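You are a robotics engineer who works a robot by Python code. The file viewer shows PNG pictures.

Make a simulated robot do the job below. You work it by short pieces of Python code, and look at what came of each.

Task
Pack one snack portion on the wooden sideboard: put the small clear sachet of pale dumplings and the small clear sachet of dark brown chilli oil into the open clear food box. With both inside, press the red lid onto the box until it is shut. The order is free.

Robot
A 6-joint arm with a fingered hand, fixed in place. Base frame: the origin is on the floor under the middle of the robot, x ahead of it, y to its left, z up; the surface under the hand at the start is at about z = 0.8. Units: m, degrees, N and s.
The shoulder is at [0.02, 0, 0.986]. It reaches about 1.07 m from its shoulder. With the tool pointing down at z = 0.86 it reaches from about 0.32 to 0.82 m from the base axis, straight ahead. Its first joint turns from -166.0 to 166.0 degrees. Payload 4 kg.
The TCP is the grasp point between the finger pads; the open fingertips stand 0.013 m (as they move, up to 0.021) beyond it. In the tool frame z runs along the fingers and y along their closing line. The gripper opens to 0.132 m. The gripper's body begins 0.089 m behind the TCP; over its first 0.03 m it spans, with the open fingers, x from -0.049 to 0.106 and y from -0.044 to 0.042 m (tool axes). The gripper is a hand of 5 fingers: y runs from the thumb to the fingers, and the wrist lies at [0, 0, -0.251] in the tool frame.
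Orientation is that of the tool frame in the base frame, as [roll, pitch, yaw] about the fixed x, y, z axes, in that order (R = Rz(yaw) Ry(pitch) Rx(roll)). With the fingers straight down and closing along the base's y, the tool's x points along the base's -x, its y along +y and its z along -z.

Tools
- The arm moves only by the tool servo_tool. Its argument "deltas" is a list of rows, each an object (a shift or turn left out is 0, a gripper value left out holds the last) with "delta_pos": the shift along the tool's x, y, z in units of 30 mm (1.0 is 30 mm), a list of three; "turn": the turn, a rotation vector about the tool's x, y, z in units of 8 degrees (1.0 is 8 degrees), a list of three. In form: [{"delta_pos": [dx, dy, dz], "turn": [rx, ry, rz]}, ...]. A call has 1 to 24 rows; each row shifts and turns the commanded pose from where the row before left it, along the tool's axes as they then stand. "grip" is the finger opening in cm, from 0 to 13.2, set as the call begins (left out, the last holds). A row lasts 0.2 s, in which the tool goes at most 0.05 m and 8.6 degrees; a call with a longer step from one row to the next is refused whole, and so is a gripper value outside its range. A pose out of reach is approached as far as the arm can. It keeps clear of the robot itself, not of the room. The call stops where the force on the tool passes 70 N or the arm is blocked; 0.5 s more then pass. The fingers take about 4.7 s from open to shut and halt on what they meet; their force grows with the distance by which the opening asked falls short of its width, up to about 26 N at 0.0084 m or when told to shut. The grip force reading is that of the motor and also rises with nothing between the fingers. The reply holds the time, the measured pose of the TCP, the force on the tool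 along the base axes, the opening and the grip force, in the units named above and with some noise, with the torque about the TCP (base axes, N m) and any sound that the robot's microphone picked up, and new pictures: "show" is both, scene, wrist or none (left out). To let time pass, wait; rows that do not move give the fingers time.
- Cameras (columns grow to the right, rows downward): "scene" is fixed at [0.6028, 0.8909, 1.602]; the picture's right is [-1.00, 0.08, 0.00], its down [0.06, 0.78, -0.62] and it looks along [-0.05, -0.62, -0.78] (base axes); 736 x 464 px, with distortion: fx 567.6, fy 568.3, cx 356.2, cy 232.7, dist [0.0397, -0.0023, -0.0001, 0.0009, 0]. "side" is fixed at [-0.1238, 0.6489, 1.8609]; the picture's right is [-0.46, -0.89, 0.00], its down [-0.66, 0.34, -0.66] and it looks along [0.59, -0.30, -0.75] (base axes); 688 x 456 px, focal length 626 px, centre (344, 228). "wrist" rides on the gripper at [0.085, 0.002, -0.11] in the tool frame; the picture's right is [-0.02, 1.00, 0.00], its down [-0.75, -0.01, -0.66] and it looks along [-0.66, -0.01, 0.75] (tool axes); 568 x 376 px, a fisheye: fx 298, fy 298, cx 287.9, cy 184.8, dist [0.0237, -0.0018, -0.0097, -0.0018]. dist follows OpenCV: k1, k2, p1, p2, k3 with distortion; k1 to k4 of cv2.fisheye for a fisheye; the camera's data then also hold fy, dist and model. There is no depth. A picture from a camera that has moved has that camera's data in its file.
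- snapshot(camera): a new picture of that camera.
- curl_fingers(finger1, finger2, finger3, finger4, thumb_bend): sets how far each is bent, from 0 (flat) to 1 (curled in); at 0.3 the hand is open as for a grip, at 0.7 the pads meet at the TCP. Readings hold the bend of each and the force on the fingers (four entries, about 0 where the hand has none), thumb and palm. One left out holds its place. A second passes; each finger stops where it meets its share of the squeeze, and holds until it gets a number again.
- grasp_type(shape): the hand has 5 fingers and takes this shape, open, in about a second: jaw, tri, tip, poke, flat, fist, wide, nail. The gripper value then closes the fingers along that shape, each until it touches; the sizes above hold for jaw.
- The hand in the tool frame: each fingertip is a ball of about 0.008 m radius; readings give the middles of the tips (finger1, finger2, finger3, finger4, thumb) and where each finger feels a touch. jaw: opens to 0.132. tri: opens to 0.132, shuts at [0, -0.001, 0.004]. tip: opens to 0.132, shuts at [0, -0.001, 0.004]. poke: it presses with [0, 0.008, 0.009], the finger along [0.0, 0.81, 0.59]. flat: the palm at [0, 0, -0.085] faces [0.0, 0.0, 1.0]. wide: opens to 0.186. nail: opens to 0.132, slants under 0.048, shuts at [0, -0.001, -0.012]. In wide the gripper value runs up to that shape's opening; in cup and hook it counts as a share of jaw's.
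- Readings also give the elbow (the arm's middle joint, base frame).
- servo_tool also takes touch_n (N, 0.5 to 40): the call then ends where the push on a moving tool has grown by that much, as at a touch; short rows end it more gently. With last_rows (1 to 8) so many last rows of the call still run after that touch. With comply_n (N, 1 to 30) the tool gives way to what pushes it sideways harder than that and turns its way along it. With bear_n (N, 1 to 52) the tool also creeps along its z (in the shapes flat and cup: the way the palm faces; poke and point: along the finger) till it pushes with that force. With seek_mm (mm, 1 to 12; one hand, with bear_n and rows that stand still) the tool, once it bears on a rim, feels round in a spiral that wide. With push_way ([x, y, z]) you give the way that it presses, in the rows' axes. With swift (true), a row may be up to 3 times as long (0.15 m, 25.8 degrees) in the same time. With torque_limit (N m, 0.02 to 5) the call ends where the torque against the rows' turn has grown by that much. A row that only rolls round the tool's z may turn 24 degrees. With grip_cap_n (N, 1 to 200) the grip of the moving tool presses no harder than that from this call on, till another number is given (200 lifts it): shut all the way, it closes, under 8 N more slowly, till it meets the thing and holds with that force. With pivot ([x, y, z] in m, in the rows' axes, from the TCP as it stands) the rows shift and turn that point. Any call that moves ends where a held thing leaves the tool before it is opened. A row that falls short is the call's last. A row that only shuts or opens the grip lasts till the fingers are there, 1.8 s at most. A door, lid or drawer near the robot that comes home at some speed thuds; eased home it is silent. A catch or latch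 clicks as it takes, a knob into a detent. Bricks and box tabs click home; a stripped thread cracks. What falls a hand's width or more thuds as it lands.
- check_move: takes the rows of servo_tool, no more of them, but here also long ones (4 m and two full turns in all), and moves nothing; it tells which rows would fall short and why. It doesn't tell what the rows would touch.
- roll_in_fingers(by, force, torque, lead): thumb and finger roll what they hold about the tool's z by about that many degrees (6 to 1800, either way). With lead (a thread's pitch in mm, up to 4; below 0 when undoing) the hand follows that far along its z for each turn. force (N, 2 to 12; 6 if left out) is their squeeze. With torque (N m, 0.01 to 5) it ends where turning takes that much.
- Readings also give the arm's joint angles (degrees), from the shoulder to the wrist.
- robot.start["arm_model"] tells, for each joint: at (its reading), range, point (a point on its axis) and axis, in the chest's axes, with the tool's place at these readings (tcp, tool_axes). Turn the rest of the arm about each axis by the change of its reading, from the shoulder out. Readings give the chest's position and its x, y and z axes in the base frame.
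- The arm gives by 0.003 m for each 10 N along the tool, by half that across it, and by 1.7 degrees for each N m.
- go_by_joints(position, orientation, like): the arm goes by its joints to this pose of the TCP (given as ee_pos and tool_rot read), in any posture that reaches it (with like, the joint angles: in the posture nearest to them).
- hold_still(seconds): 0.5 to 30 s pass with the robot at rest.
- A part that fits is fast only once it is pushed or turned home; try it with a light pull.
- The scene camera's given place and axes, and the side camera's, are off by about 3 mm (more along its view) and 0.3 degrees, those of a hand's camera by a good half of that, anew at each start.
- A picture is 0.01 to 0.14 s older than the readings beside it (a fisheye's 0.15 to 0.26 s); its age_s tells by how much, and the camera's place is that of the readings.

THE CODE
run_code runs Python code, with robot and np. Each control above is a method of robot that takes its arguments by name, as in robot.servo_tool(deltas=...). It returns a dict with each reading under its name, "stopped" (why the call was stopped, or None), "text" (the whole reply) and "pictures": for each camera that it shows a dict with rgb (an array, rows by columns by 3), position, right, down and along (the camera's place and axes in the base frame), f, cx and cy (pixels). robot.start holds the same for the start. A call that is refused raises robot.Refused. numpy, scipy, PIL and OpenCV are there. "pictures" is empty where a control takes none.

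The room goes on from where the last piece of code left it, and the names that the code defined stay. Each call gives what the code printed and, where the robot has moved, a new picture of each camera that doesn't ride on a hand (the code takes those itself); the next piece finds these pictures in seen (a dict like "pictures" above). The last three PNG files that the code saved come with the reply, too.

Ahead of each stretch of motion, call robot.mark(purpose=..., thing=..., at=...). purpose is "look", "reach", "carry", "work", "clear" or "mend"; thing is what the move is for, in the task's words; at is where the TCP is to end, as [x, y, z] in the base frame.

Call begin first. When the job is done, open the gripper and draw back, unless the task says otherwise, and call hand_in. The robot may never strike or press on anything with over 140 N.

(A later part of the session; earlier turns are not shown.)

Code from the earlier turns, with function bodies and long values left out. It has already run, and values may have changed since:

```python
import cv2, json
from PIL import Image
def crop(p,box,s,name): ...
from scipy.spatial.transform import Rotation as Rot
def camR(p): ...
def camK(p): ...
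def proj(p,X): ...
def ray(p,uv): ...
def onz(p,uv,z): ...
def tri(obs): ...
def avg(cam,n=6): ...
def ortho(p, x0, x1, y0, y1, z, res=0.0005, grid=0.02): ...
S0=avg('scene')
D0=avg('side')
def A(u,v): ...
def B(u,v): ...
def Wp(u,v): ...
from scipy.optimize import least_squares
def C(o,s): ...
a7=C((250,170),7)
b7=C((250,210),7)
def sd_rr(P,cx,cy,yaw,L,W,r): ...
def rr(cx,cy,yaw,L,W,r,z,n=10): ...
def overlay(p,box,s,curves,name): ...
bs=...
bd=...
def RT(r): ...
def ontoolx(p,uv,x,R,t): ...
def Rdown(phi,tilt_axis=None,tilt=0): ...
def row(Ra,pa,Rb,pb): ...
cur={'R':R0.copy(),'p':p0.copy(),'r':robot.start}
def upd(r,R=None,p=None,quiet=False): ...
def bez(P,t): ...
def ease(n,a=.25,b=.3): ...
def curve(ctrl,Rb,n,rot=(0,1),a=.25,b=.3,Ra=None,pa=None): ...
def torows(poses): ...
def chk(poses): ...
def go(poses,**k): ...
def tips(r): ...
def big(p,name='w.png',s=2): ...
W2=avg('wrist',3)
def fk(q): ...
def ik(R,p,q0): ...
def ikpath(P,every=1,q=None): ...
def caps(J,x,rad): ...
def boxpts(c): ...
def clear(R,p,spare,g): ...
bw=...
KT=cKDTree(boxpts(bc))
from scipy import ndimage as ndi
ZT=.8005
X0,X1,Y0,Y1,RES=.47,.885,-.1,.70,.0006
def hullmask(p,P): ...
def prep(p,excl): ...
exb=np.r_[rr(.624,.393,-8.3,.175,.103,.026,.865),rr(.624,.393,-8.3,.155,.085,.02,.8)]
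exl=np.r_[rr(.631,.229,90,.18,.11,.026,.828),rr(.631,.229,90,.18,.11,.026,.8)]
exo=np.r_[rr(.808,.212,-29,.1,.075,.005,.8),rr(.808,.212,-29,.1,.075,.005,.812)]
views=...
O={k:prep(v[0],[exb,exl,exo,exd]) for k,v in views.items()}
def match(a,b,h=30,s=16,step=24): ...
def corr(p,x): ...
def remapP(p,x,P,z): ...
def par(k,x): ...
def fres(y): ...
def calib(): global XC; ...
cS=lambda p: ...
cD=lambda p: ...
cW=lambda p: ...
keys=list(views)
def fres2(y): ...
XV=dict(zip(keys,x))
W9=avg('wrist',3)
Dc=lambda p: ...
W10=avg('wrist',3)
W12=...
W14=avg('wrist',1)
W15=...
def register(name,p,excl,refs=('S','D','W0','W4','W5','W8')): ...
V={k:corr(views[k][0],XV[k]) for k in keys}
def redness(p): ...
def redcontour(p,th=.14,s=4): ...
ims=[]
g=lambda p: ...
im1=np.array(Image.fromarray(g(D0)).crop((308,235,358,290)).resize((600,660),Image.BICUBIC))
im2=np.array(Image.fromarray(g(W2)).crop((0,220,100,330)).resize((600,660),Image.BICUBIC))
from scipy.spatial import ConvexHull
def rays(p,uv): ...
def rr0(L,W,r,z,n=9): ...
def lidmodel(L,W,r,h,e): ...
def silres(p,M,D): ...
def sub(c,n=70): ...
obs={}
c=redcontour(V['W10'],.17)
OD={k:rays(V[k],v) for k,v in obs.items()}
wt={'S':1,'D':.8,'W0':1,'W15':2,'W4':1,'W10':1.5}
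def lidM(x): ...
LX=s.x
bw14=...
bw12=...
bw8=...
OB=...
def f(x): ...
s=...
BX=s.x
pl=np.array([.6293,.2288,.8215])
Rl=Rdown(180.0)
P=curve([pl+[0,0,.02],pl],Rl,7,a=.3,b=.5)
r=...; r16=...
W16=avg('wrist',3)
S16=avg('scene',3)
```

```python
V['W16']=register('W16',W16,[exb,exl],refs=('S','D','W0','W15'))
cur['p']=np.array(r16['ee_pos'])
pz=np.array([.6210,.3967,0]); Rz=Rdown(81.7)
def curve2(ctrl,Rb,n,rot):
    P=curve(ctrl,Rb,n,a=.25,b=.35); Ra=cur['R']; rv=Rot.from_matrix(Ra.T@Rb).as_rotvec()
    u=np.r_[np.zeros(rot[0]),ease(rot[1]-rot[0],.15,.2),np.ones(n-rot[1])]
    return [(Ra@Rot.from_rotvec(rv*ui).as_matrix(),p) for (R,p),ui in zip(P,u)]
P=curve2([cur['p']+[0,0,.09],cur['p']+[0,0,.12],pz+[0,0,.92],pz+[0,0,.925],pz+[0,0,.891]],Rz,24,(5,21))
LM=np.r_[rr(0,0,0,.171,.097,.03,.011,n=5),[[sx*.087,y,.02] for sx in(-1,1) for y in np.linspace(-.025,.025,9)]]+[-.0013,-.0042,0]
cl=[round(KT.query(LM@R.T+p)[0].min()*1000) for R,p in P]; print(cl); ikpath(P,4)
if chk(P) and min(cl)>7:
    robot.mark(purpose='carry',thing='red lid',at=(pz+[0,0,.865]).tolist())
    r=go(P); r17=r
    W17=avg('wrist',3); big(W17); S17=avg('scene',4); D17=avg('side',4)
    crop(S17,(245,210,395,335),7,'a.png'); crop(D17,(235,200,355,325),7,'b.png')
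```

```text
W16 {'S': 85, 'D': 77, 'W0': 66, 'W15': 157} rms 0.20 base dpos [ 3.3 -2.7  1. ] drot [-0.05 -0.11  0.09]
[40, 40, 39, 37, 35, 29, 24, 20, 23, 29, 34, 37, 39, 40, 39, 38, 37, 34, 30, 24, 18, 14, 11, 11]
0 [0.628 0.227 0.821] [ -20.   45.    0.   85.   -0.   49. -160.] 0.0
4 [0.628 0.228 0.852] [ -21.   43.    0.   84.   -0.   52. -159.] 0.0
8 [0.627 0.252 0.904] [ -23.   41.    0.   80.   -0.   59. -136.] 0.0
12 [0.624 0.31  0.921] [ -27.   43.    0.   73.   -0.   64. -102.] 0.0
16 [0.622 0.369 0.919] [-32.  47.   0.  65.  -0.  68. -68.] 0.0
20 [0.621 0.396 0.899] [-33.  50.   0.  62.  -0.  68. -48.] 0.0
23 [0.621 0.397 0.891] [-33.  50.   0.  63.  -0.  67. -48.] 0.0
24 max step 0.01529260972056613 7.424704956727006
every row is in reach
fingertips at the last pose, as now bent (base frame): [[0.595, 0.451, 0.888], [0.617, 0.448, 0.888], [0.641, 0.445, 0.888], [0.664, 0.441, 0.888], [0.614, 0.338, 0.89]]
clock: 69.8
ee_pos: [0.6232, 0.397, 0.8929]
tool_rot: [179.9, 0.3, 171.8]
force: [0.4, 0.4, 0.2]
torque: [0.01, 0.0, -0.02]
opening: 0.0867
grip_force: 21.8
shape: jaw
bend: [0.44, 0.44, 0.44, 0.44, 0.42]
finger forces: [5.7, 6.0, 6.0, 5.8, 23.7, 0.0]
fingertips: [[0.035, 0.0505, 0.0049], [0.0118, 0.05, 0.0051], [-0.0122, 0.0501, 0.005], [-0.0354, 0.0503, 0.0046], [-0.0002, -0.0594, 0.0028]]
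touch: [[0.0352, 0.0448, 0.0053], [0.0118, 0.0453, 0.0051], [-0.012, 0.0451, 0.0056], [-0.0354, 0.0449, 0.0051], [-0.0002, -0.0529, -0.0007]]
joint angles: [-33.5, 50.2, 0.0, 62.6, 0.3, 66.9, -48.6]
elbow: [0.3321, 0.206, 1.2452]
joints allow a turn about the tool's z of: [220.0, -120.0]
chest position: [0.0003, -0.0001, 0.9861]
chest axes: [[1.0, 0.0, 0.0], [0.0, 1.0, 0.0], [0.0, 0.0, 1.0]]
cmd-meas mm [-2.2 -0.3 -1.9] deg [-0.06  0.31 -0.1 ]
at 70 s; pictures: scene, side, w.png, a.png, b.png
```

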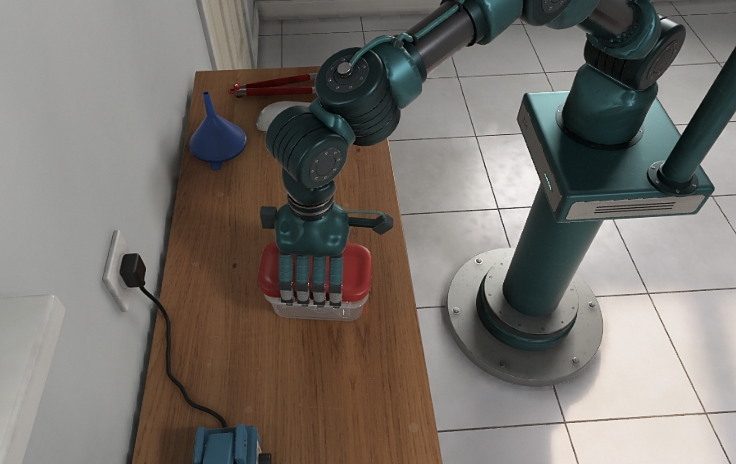

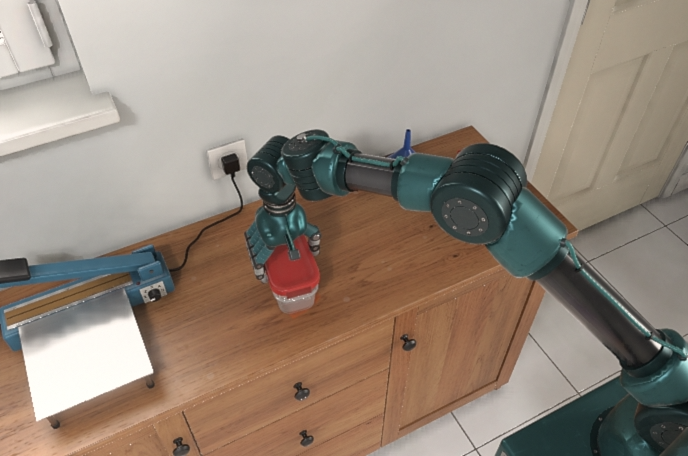

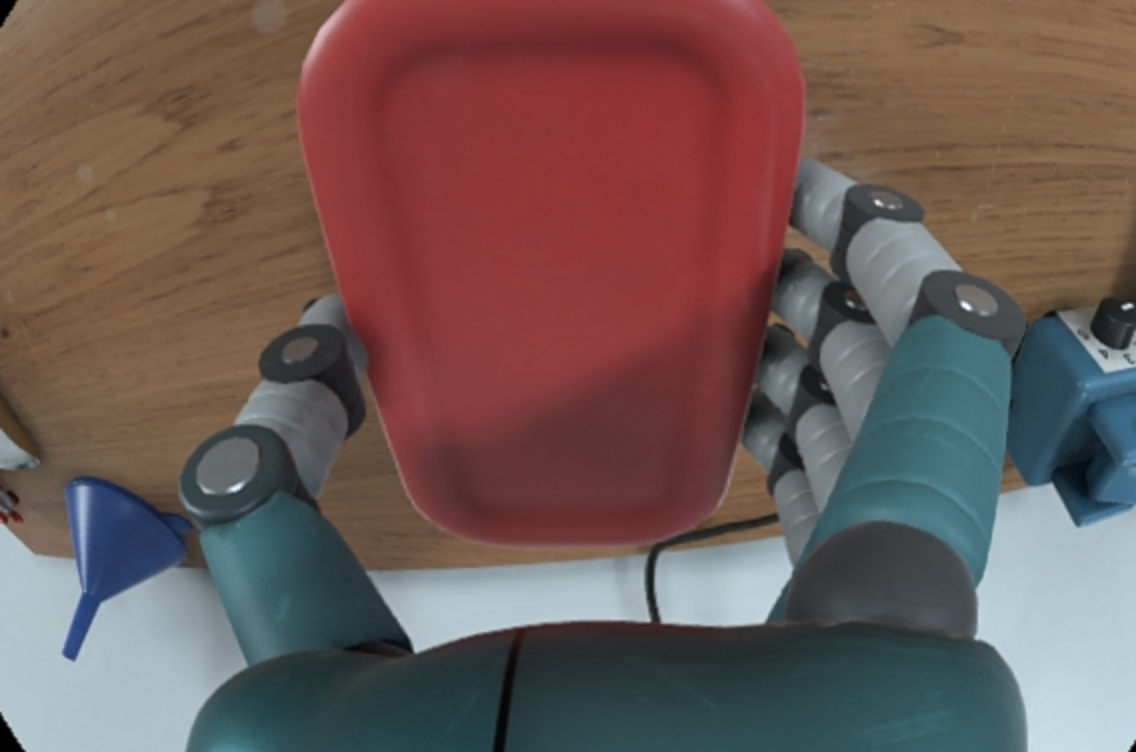

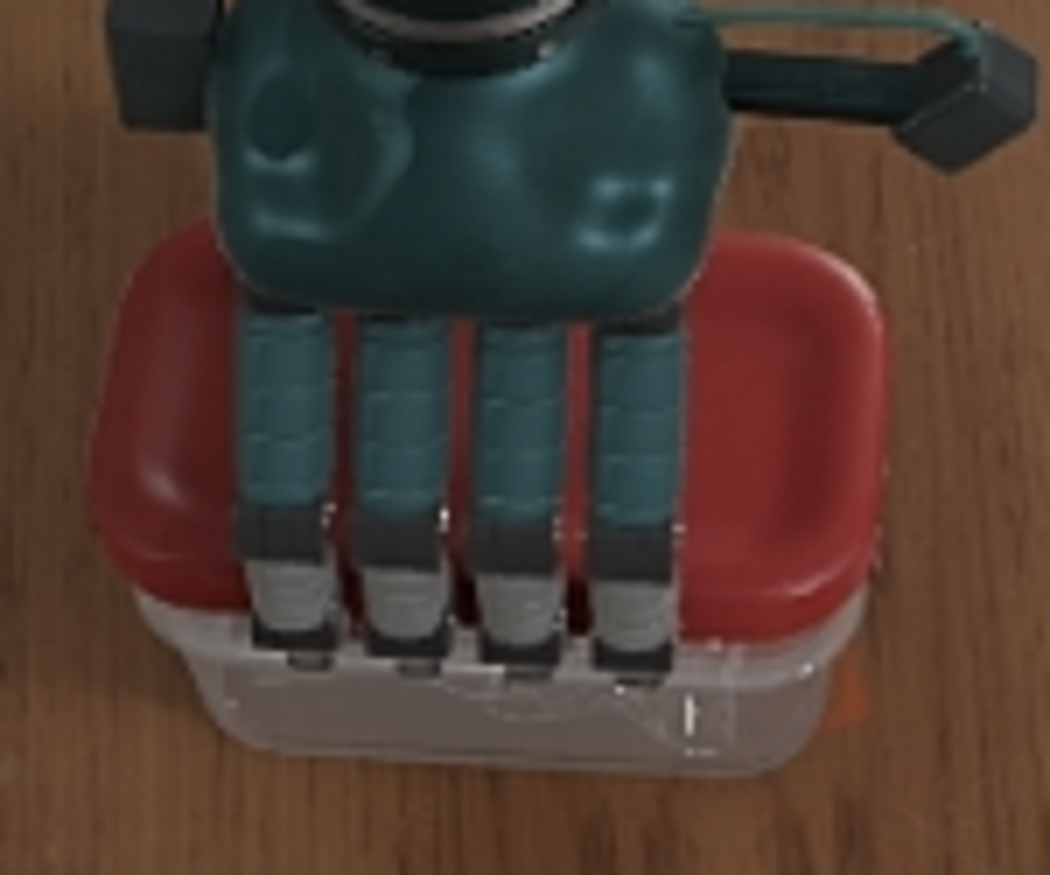

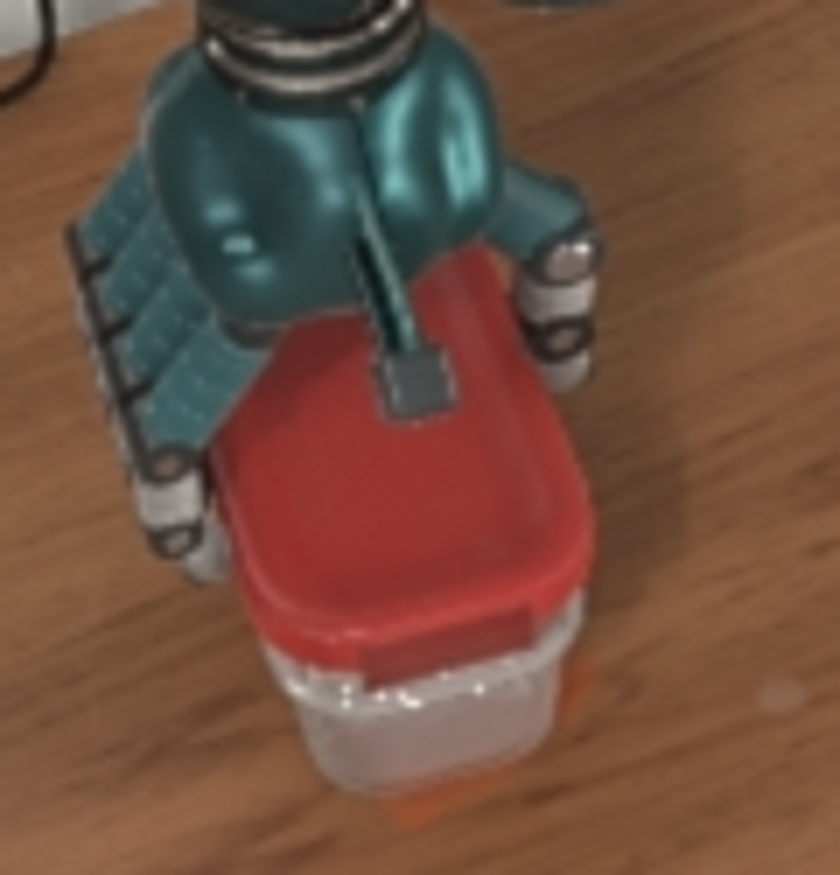

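```python
V['W17']=register('W17',W17,[exb,exl,np.r_[rr(.623,.393,-8.3,.175,.102,.03,.89),rr(.623,.393,-8.3,.175,.102,.03,.87)]],refs=('S','D','W0','W15','W4','W5','W8','W12'))
def wristlid(p):
    c=redcontour(p,.17); return sub(c[(c[:,1]>3)&~((c[:,0]<200)&(c[:,1]>140)&(c[:,1]<200))&~((c[:,0]>360)&(c[:,1]>75)&(c[:,1]<225))],80)
LM0=lidmodel(*LX[4:8],0.0005)
def posed(x): return LM0@Rot.from_euler('xyz',x[3:6],degrees=True).as_matrix().T+x[:3]
d16=rays(V['W16'],wristlid(W16))
s=least_squares(lambda x:np.r_[silres(V['W16'],posed(x),d16),x[3]*10,x[4]*10],[.636,.227,.8245,0,0,90],x_scale=[.001]*3+[.5]*3,loss='soft_l1',f_scale=.3); L16=s.x; print('L16',L16.round(4),s.fun.std())
def T(p): M=np.eye(4); M[:3,:3]=camR(p).T; M[:3,3]=p['position']; return M
def Tx(x): M=np.eye(4); M[:3,:3]=Rot.from_euler('xyz',x[3:6],degrees=True).as_matrix(); M[:3,3]=x[:3]; return M
def xT(M): return np.r_[M[:3,3],Rot.from_matrix(M[:3,:3]).as_euler('xyz',degrees=True)]
LinC=np.linalg.inv(T(V['W16']))@Tx(L16)
L17a=xT(T(V['W17'])@LinC); print('via wrist',L17a.round(4))
def Tr(r): M=np.eye(4); M[:3,:3],M[:3,3]=RT(r); M[:3,3]+=[.0044,-.0016,0]; return M
L17b=xT(Tr(r17)@np.linalg.inv(Tr(r16))@Tx(L16)); print('via arm',L17b.round(4))
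def allred(p,th,s=4):
    m=cv2.resize(redness(p),None,fx=s,fy=s,interpolation=cv2.INTER_CUBIC)>th
    cs,_=cv2.findContours(m.astype(np.uint8),cv2.RETR_EXTERNAL,cv2.CHAIN_APPROX_NONE)
    return (np.concatenate([c[:,0,:] for c in cs if cv2.contourArea(c)>3000])+.5)/s-.5
c=allred(S17,.22); cs_=sub(c[(c[:,1]>235)&(c[:,1]<302)&((c[:,0]<272)|(c[:,0]>350))],90)
c=allred(D17,.2); cd_=sub(c[(c[:,0]<330)&(((c[:,1]>285)&(c[:,0]<284))|((c[:,0]>313)&(c[:,1]>258)))],50)
ds,dd,dw=rays(S17,cs_),rays(Dc(D17),cd_),rays(V['W17'],wristlid(W17))
s=least_squares(lambda x:np.r_[silres(S17,posed(x),ds),silres(Dc(D17),posed(x),dd),(x[3]-L17b[3])*5,(x[4]-L17b[4])*5],L17a,x_scale=[.001]*3+[.5]*3,loss='soft_l1',f_scale=.5); L17c=s.x; print('fixed cams',L17c.round(4),s.fun.std())
print('box',BX[:4].round(4))
cv=[rr(L17a[0],L17a[1],L17a[5],*LX[4:7],L17a[2]),rr(L17a[0],L17a[1],L17a[5],*LX[4:7],L17a[2]-LX[7]),rr(BX[0],BX[1],BX[3],*BX[4:7],BX[2]-.002)]
overlay(S17,(245,210,395,335),7,cv,'a.png'); overlay(Dc(D17),(235,200,355,325),7,cv,'b.png');
```

```text
W17 {'S': 212, 'D': 178, 'W0': 213, 'W15': 36, 'W4': 29, 'W5': 75, 'W8': 82, 'W12': 76} rms 0.23 base dpos [ 2.5 -1.2  3.2] drot [-0.06  0.02  0.08]
L16 [ 0.6368  0.2263  0.8253 -0.0073  0.1012 89.845 ] 0.2748059029431944
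via wrist [ 0.6266  0.3906  0.8983  0.3    -0.2702 -8.395 ]
via arm [ 0.6277  0.3906  0.8982  0.2938 -0.298  -8.355 ]
fixed cams [  0.6279   0.388    0.894    0.3695   1.6531 -10.0451] 1.24081904544514
box [ 0.6261  0.3908  0.8616 -8.2746]
at 70 s; pictures: a.png, b.png
```

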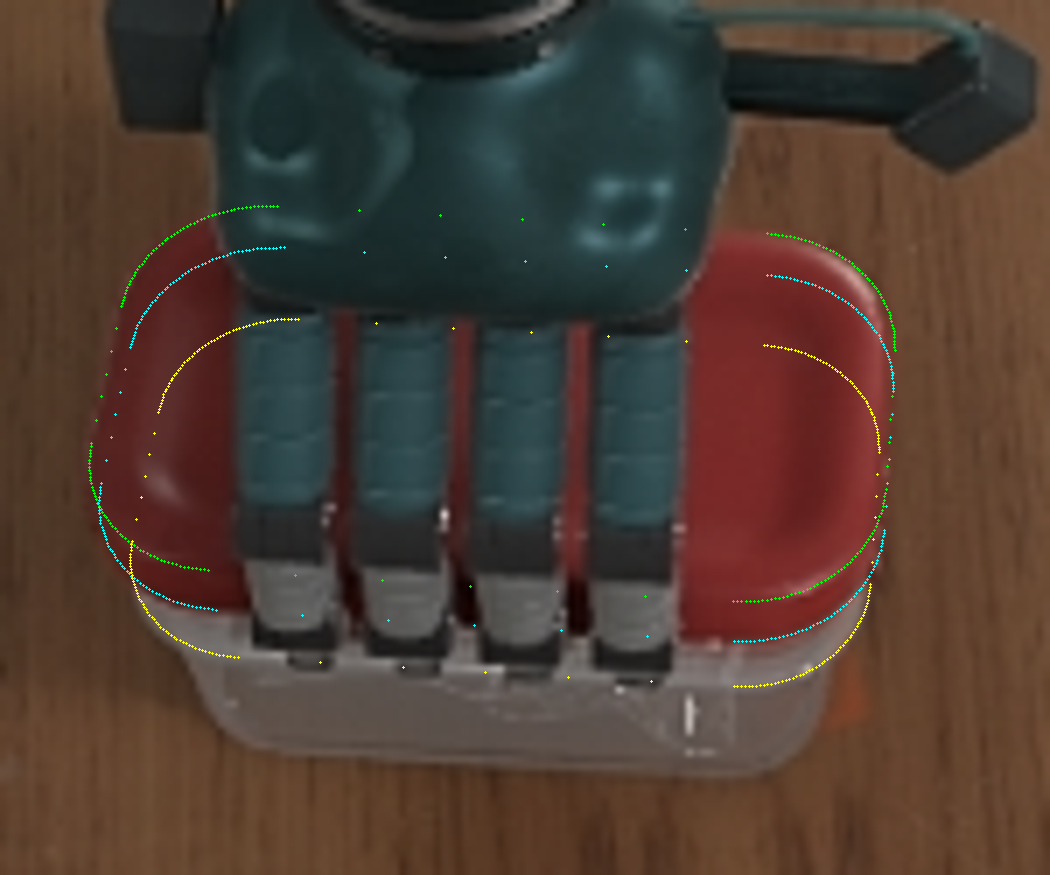

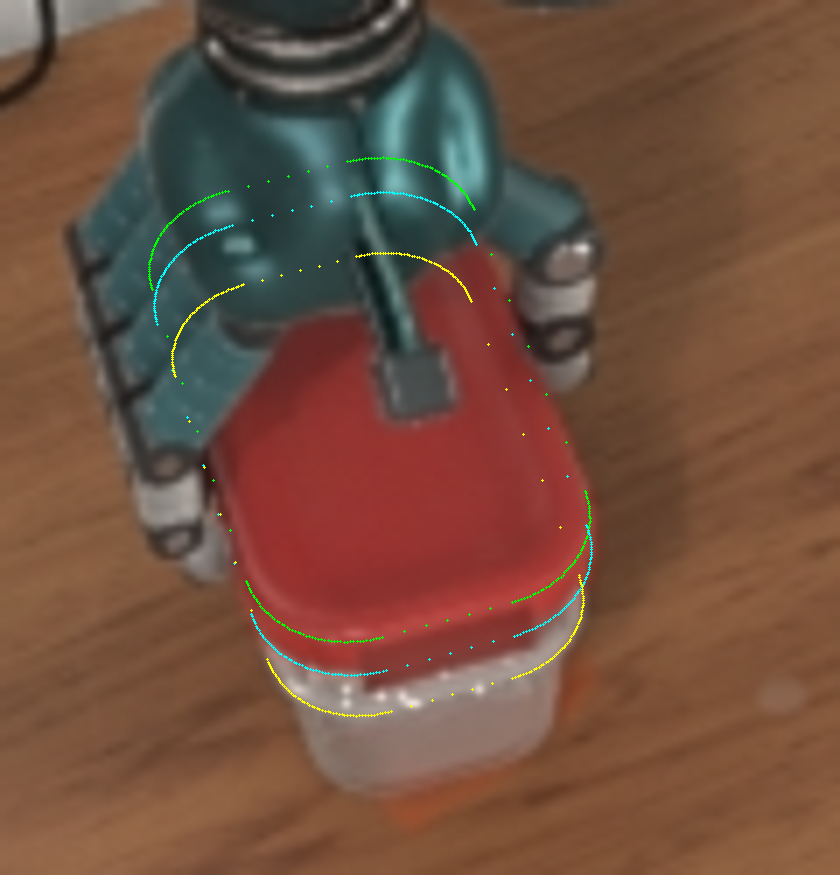

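```python
cur['R'],cur['p']=RT(r17)
Rz=Rot.from_rotvec(np.radians([-.2,.25,.1])).as_matrix()@cur['R']
pz=cur['p']*[1,1,0]+[-.0011,.0005,0]
robot.mark(purpose='carry',thing='red lid',at=(pz+[0,0,.865]).tolist())
P=[(Rz,pz+[0,0,z]) for z in [.890,.886,.8825,.880,.878,.876,.874,.872,.870,.868,.866,.864,.862,.860,.858]]
r=go(P,touch_n=6); r18=r
W18=avg('wrist',2); big(W18); S18=avg('scene',4); D18=avg('side',4)
overlay(S18,(245,210,395,335),7,cv[2:],'a.png'); overlay(Dc(D18),(235,200,355,325),7,cv[2:],'b.png');
```

```text
clock: 73.4
ee_pos: [0.6218, 0.3975, 0.8648]
tool_rot: [179.9, -0.2, 171.9]
force: [-0.3, 0.3, 2.0]
torque: [-0.08, 0.0, -0.02]
opening: 0.0866
grip_force: 21.8
shape: jaw
bend: [0.44, 0.44, 0.44, 0.44, 0.42]
finger forces: [5.9, 6.1, 6.2, 6.0, 24.2, 0.0]
fingertips: [[0.035, 0.0505, 0.0049], [0.0118, 0.05, 0.0051], [-0.0122, 0.0501, 0.005], [-0.0354, 0.0503, 0.0046], [-0.0002, -0.0594, 0.0028]]
touch: [[0.0352, 0.0457, 0.0049], [0.0123, 0.0454, 0.0056], [-0.0119, 0.045, 0.0049], [-0.0351, 0.0454, 0.0049], [-0.0002, -0.0529, -0.0008]]
joint angles: [-33.4, 51.8, 0.0, 64.3, -0.3, 64.0, -48.2]
elbow: [0.3372, 0.2096, 1.2332]
joints allow a turn about the tool's z of: [220.0, -120.0]
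chest position: [0.0003, -0.0001, 0.9861]
chest axes: [[1.0, 0.0, 0.0], [0.0, 1.0, 0.0], [0.0, 0.0, 1.0]]
stopped in row 15: the force on the tool changed by as much as was asked; the commanded pose now lies on the row's line, as far along as the tool got
cmd-meas mm [0. 0. 0.] deg [0. 0. 0.]
at 73 s; pictures: scene, side, w.png, a.png, b.png
```

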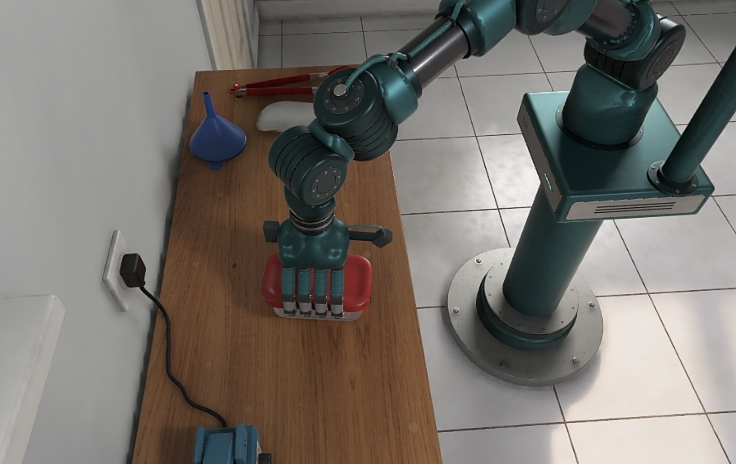

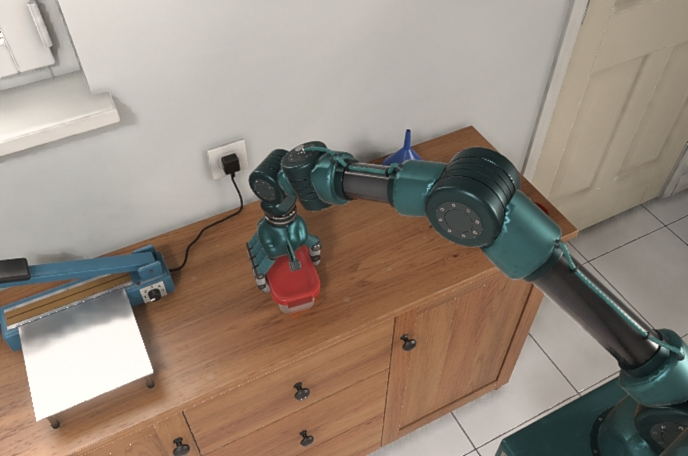

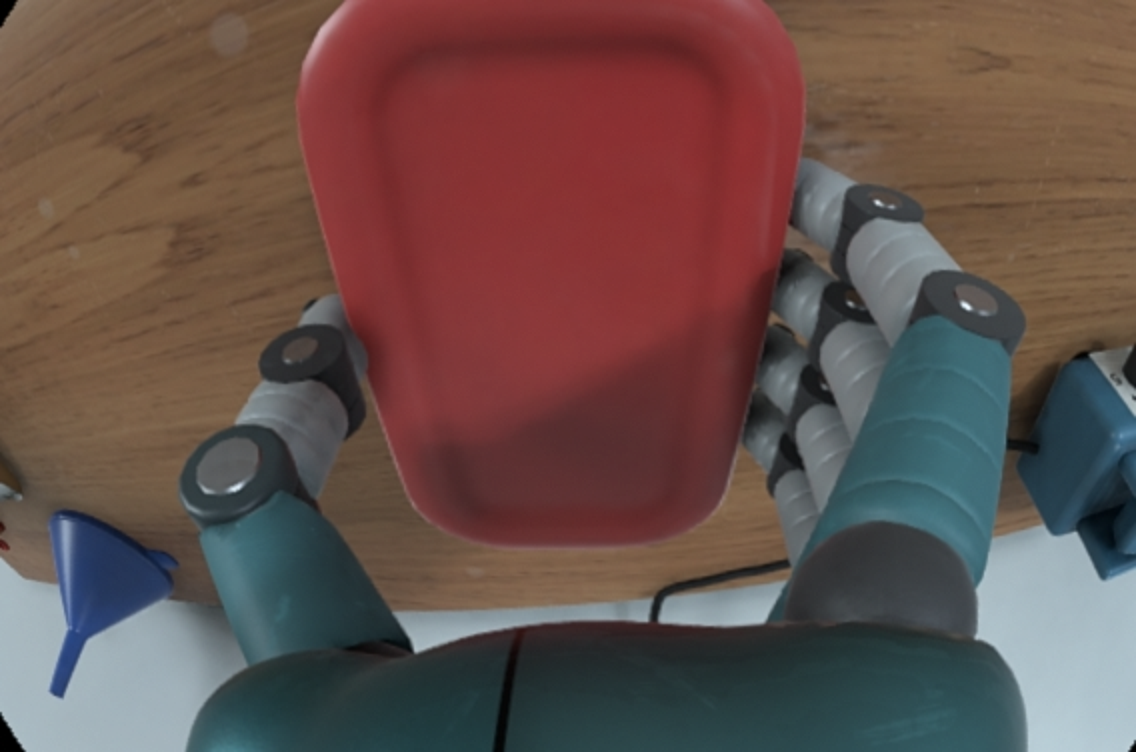

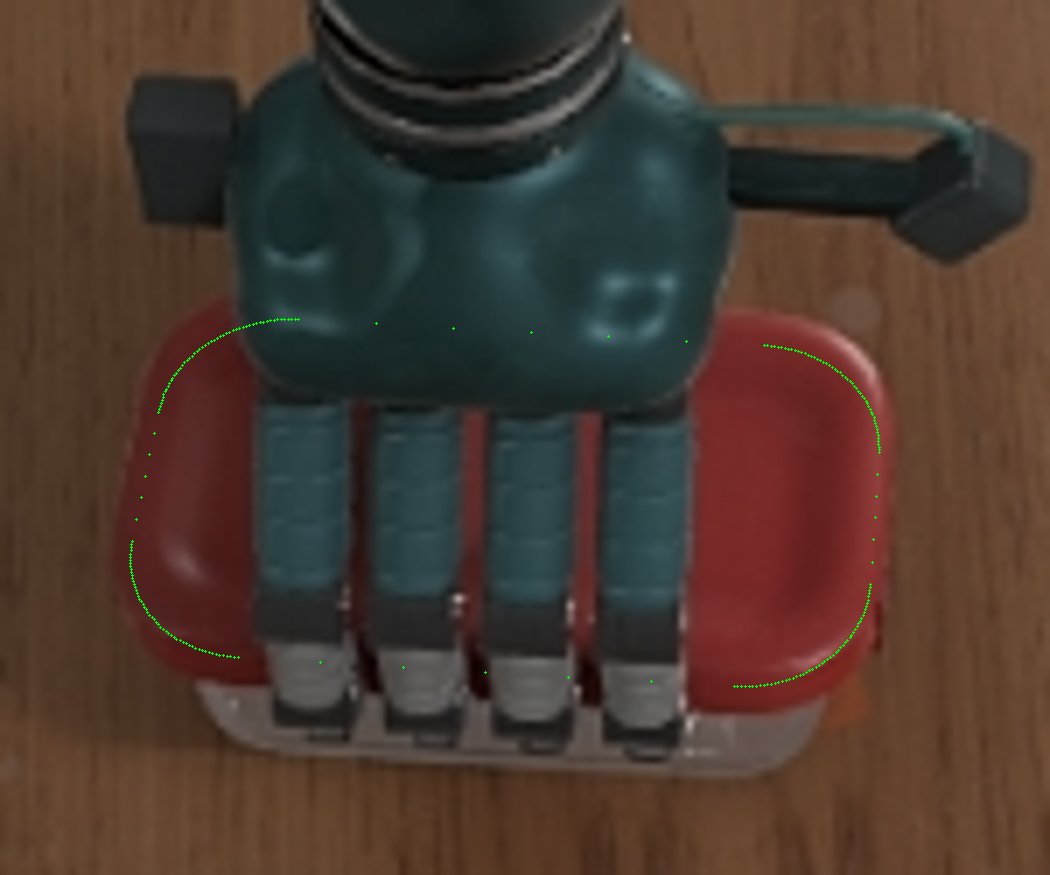

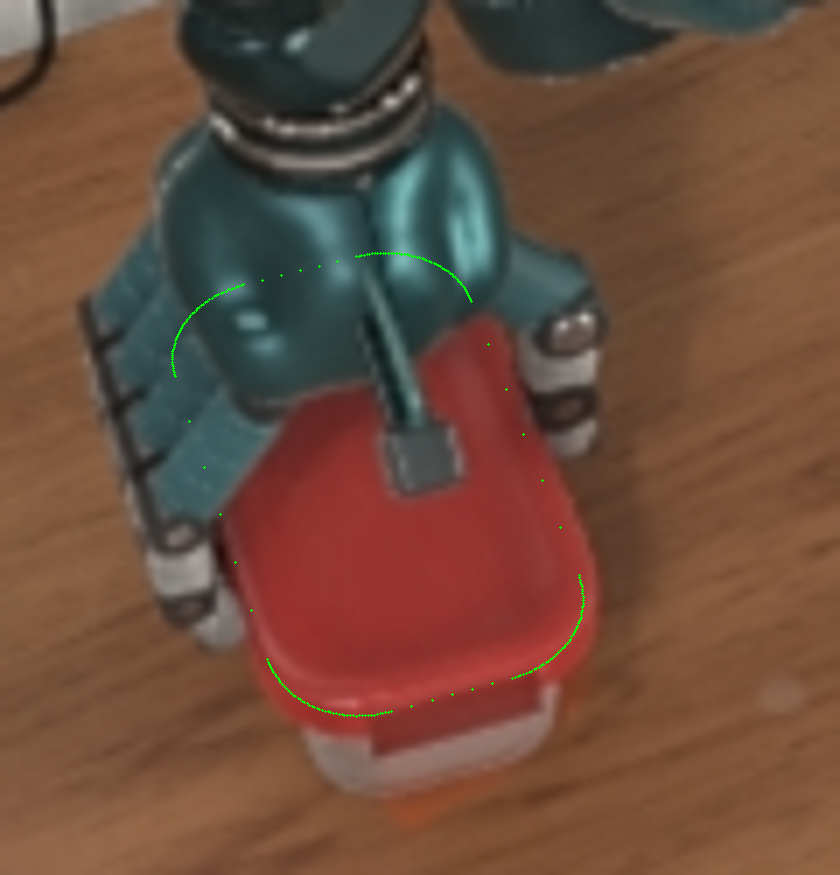

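```python
robot.mark(purpose='work',thing='red lid',at=(pz+[0,0,.860]).tolist())
r=robot.servo_tool(deltas=[{}]*6,bear_n=25); upd(r); r19=r
W19=avg('wrist',2); big(W19); S19=avg('scene',4); D19=avg('side',4)
overlay(S19,(245,210,395,335),7,[],'a.png'); overlay(Dc(D19),(235,200,355,325),7,[],'b.png');
```

```text
clock: 74.8
ee_pos: [0.6219, 0.3978, 0.8605]
tool_rot: [179.4, 0.3, 171.9]
force: [-3.3, 0.0, 23.8]
mean force: [-2.25, -0.15, 17.09]
torque: [0.0, 0.04, 0.0]
opening: 0.0861
grip_force: 22.4
shape: jaw
bend: [0.45, 0.45, 0.45, 0.45, 0.42]
finger forces: [6.6, 6.6, 6.5, 6.3, 26.3, 0.0]
fingertips: [[0.035, 0.0505, 0.0049], [0.0118, 0.05, 0.0051], [-0.0122, 0.0501, 0.005], [-0.0354, 0.0503, 0.0046], [-0.0002, -0.0594, 0.0028]]
touch: [[0.0347, 0.0438, 0.0054], [0.0127, 0.0447, 0.0054], [-0.0116, 0.0438, 0.0056], [-0.0349, 0.0439, 0.0054], [0.0001, -0.0529, -0.0026]]
joint angles: [-33.3, 51.8, 0.0, 64.8, -0.5, 63.0, -48.1]
elbow: [0.3372, 0.2096, 1.2332]
joints allow a turn about the tool's z of: [220.0, -120.0]
chest position: [0.0, -0.0003, 0.9861]
chest axes: [[1.0, 0.0, 0.0004], [0.0, 1.0, 0.0002], [-0.0004, -0.0002, 1.0]]
heard: snap
cmd-meas mm [-0.1 -0.3  4.3] deg [-0.42  0.57 -0.  ]
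at 75 s; pictures: scene, side, w.png, a.png, b.png
```

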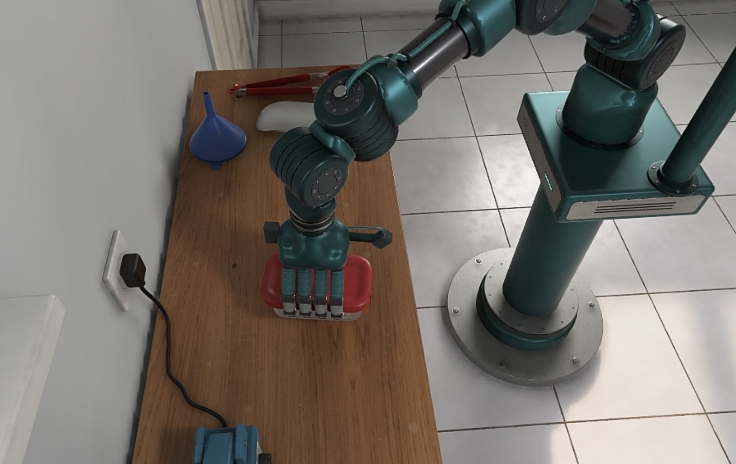

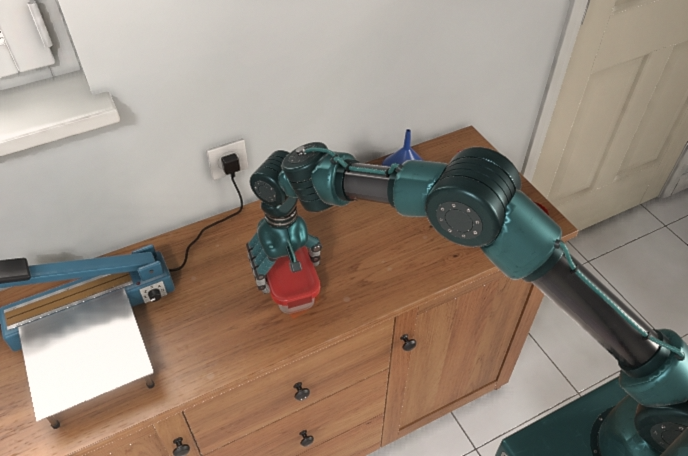

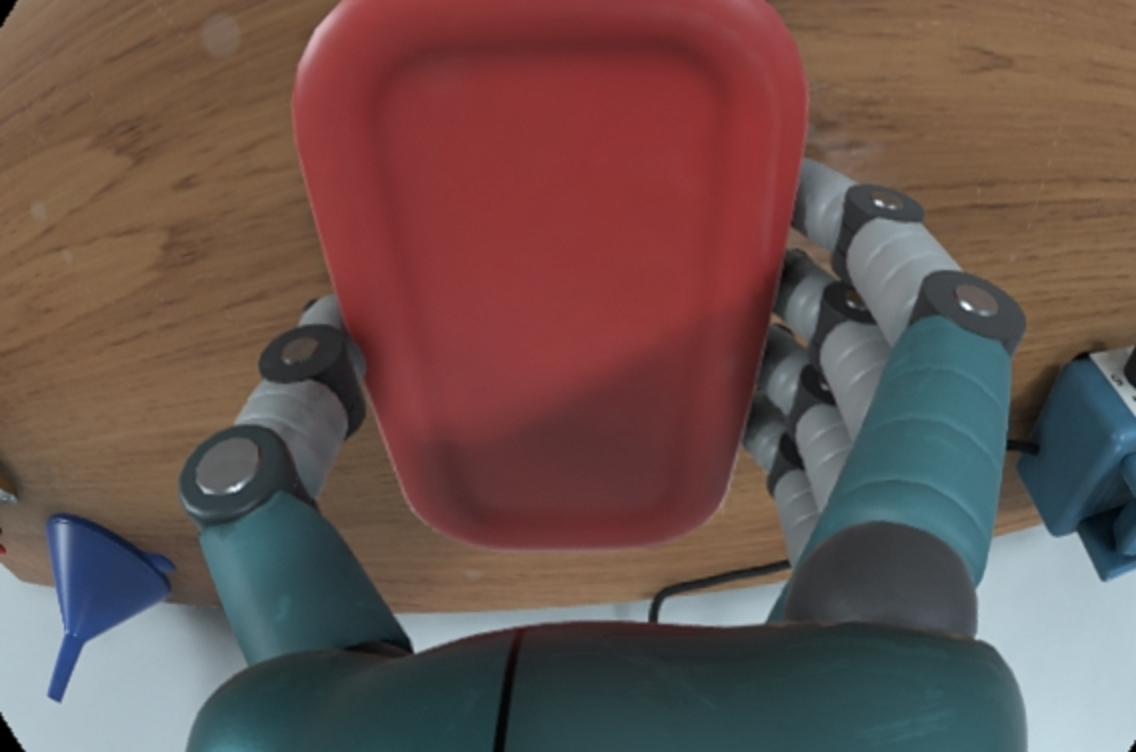

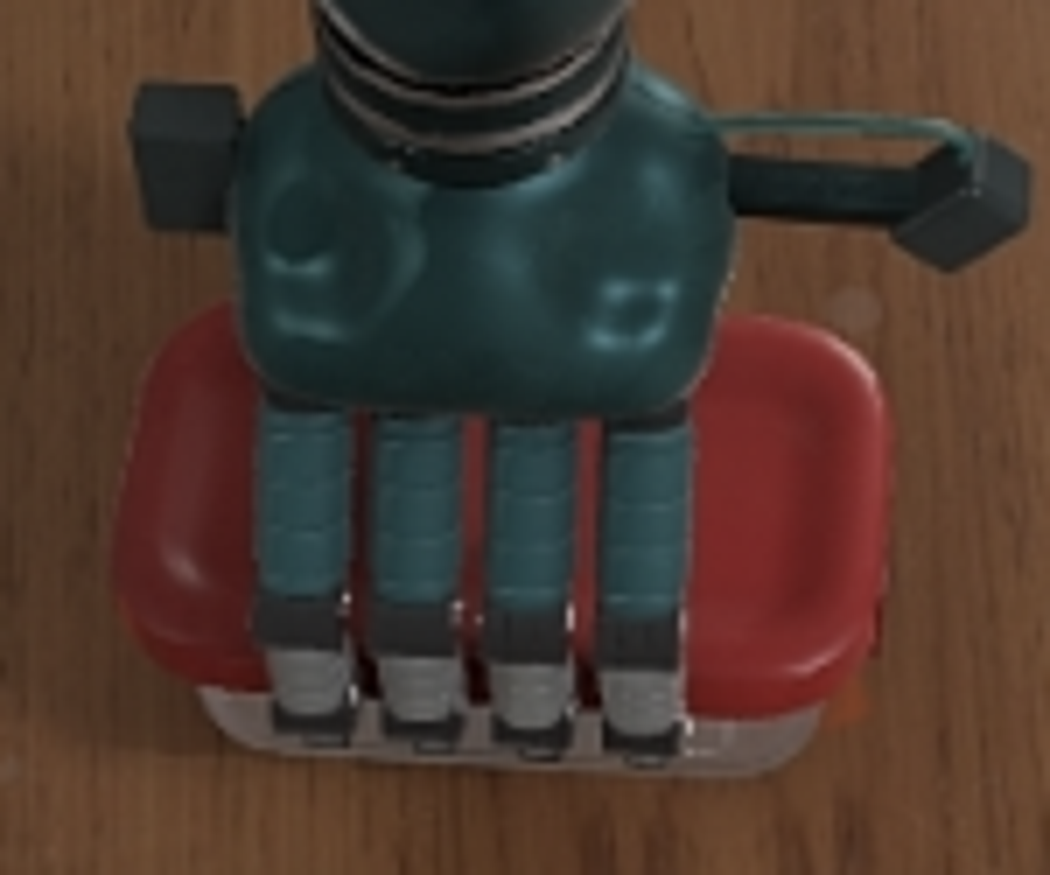

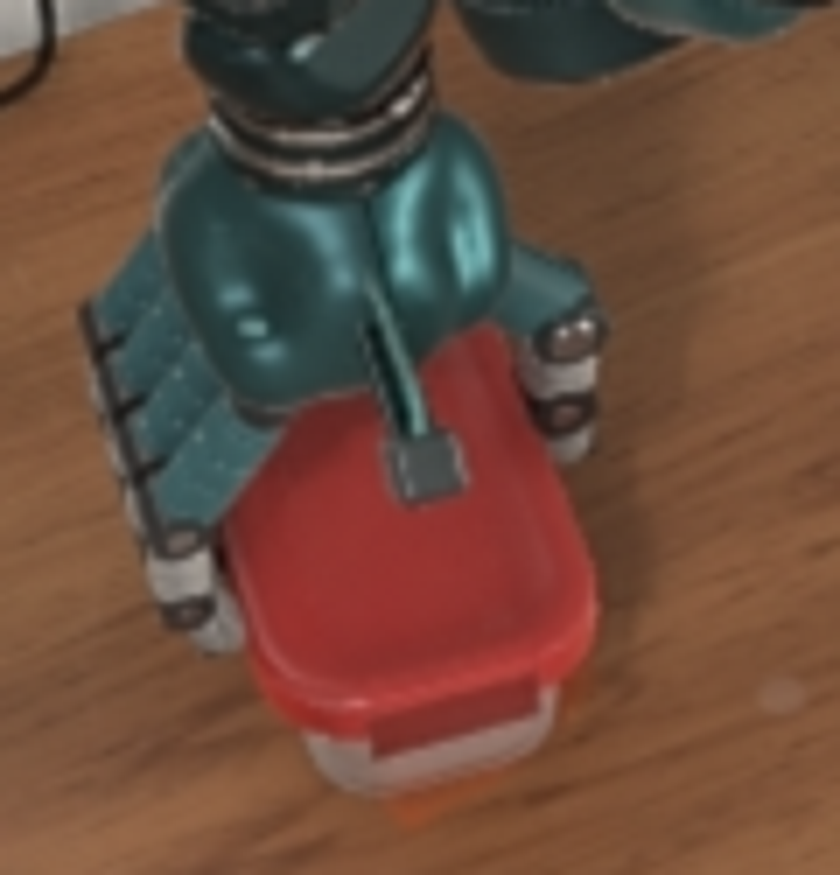

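```python
exL=np.r_[rr(.626,.391,-8.3,.178,.104,.03,.872),rr(.626,.391,-8.3,.178,.104,.03,.85)]
REF=('S','D','W0','W17','W5','W8','W12')
def fitlid(name,p):
    V[name]=register(name,p,[exb,exL],refs=REF); d=rays(V[name],wristlid(p))
    s=least_squares(lambda x:silres(V[name],posed(x),d),[.626,.391,.868,0,0,-8.3],x_scale=[.001]*3+[.5]*3,loss='soft_l1',f_scale=.3); print(name,s.x.round(4),s.fun.std().round(2)); return s.x
s=least_squares(lambda x:silres(V['W16'],posed(x),d16),L16,x_scale=[.001]*3+[.5]*3,loss='soft_l1',f_scale=.3); print('on table, free fit',s.x.round(4))
L18=fitlid('W18',W18); L19=fitlid('W19',W19)
def shift(a,b,bx):
    A_=redness(a)[bx[1]:bx[3],bx[0]:bx[2]]; Bf=redness(b); yy,xx=np.mgrid[bx[1]:bx[3],bx[0]:bx[2]]
    return least_squares(lambda d:(ndi.map_coordinates(Bf,[yy+d[1],xx+d[0]],order=3,output=float)-A_).ravel(),[.1,.5],diff_step=1e-3).x.round(2)
print('far end px',shift(S18,S19,(256,250,277,312)),'near end px',shift(S18,S19,(347,250,378,316)))
print('px per -1mm z',proj(S0,[.70,.38,.864])-proj(S0,[.70,.38,.865]),proj(S0,[.55,.40,.864])-proj(S0,[.55,.40,.865]))
```

```text
on table, free fit [ 0.6366  0.2265  0.8253 -0.411   0.3558 89.8732]
W18 {'S': 182, 'D': 121, 'W0': 196, 'W17': 187, 'W5': 49, 'W8': 56, 'W12': 48} rms 0.26 base dpos [ 2.6 -0.9  1.9] drot [-0.12 -0.04  0.24]
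W18 [ 0.6281  0.3904  0.868  -0.6484  1.5758 -8.518 ] 0.59
W19 {'S': 148, 'D': 102, 'W0': 178, 'W17': 169, 'W5': 48, 'W8': 55, 'W12': 47} rms 0.23 base dpos [ 2.7 -1.5  3.3] drot [-0.11  0.08  0.06]
W19 [ 0.6283  0.3908  0.8666 -0.797   1.5228 -8.5024] 0.59
far end px [-0.16  0.62] near end px [-0.13  0.63]
px per -1mm z [0.07592468 0.3609621 ] [-0.00866619  0.3589918 ]
at 75 s; pictures: none, as the robot has not moved
```

```python
robot.mark(purpose='work',thing='red lid',at=(pz+[0,0,.868]).tolist())
r=robot.servo_tool(deltas=[{'delta_pos':[0,0,-d/30]} for d in (2.5,3.5,3,2.5,2,1,0)]); upd(r); r20=r
S20=avg('scene',4); D20=avg('side',4)
def gshift(a,b,bx):
    g=lambda p:(lambda c:(c[...,2]-c[...,0])/(c.sum(2)+10))(cv2.GaussianBlur(p['rgb'].astype(np.float32),(0,0),.8))
    A_=g(a)[bx[1]:bx[3],bx[0]:bx[2]]; Bf=g(b); yy,xx=np.mgrid[bx[1]:bx[3],bx[0]:bx[2]]
    ds=np.arange(-4,2,.05); return ds[np.argmin([((ndi.map_coordinates(Bf,[yy+d,xx],order=1)-A_)**2).sum() for d in ds])].round(2)
print('box bottom px far/near',gshift(S19,S20,(276,314,287,322)),gshift(S19,S20,(346,317,358,325)))
print('lid px far/near',shift(S19,S20,(256,250,277,312)),shift(S19,S20,(347,250,378,316)))
Image.fromarray(np.vstack([overlay(p,(245,270,395,335),7,[],None) for p in (S19,S20)])).save('a.png')
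Image.fromarray(np.hstack([overlay(p,(255,250,335,325),7,[],None) for p in (D19,D20)])).save('b.png')
```

```text
clock: 76.6
ee_pos: [0.6217, 0.3974, 0.8634]
tool_rot: [179.8, -0.1, 171.8]
force: [-0.2, 0.5, -1.3]
torque: [0.0, -0.03, 0.02]
opening: 0.086
grip_force: 22.4
shape: jaw
bend: [0.44, 0.45, 0.45, 0.45, 0.42]
finger forces: [6.3, 6.5, 6.5, 6.4, 25.7, 0.0]
fingertips: [[0.035, 0.0505, 0.0049], [0.0118, 0.05, 0.0051], [-0.0122, 0.0501, 0.005], [-0.0354, 0.0503, 0.0046], [-0.0002, -0.0594, 0.0028]]
touch: [[0.035, 0.0437, 0.005], [0.0119, 0.0441, 0.0056], [-0.012, 0.0439, 0.005], [-0.0349, 0.0436, 0.0047], [0.0002, -0.0528, -0.0013]]
joint angles: [-33.3, 51.7, 0.0, 64.4, -0.4, 63.8, -48.1]
elbow: [0.3372, 0.2096, 1.2332]
joints allow a turn about the tool's z of: [220.0, -120.0]
chest position: [0.0003, -0.0001, 0.9861]
chest axes: [[1.0, 0.0, 0.0], [0.0, 1.0, 0.0], [0.0, 0.0, 1.0]]
cmd-meas mm [0.1 0.1 1.4] deg [-0.08  0.11  0.1 ]
box bottom px far/near -0.6 -0.45
lid px far/near [ 0.13 -0.59] [ 0.06 -0.76]
at 77 s; pictures: scene, side, a.png, b.png
```

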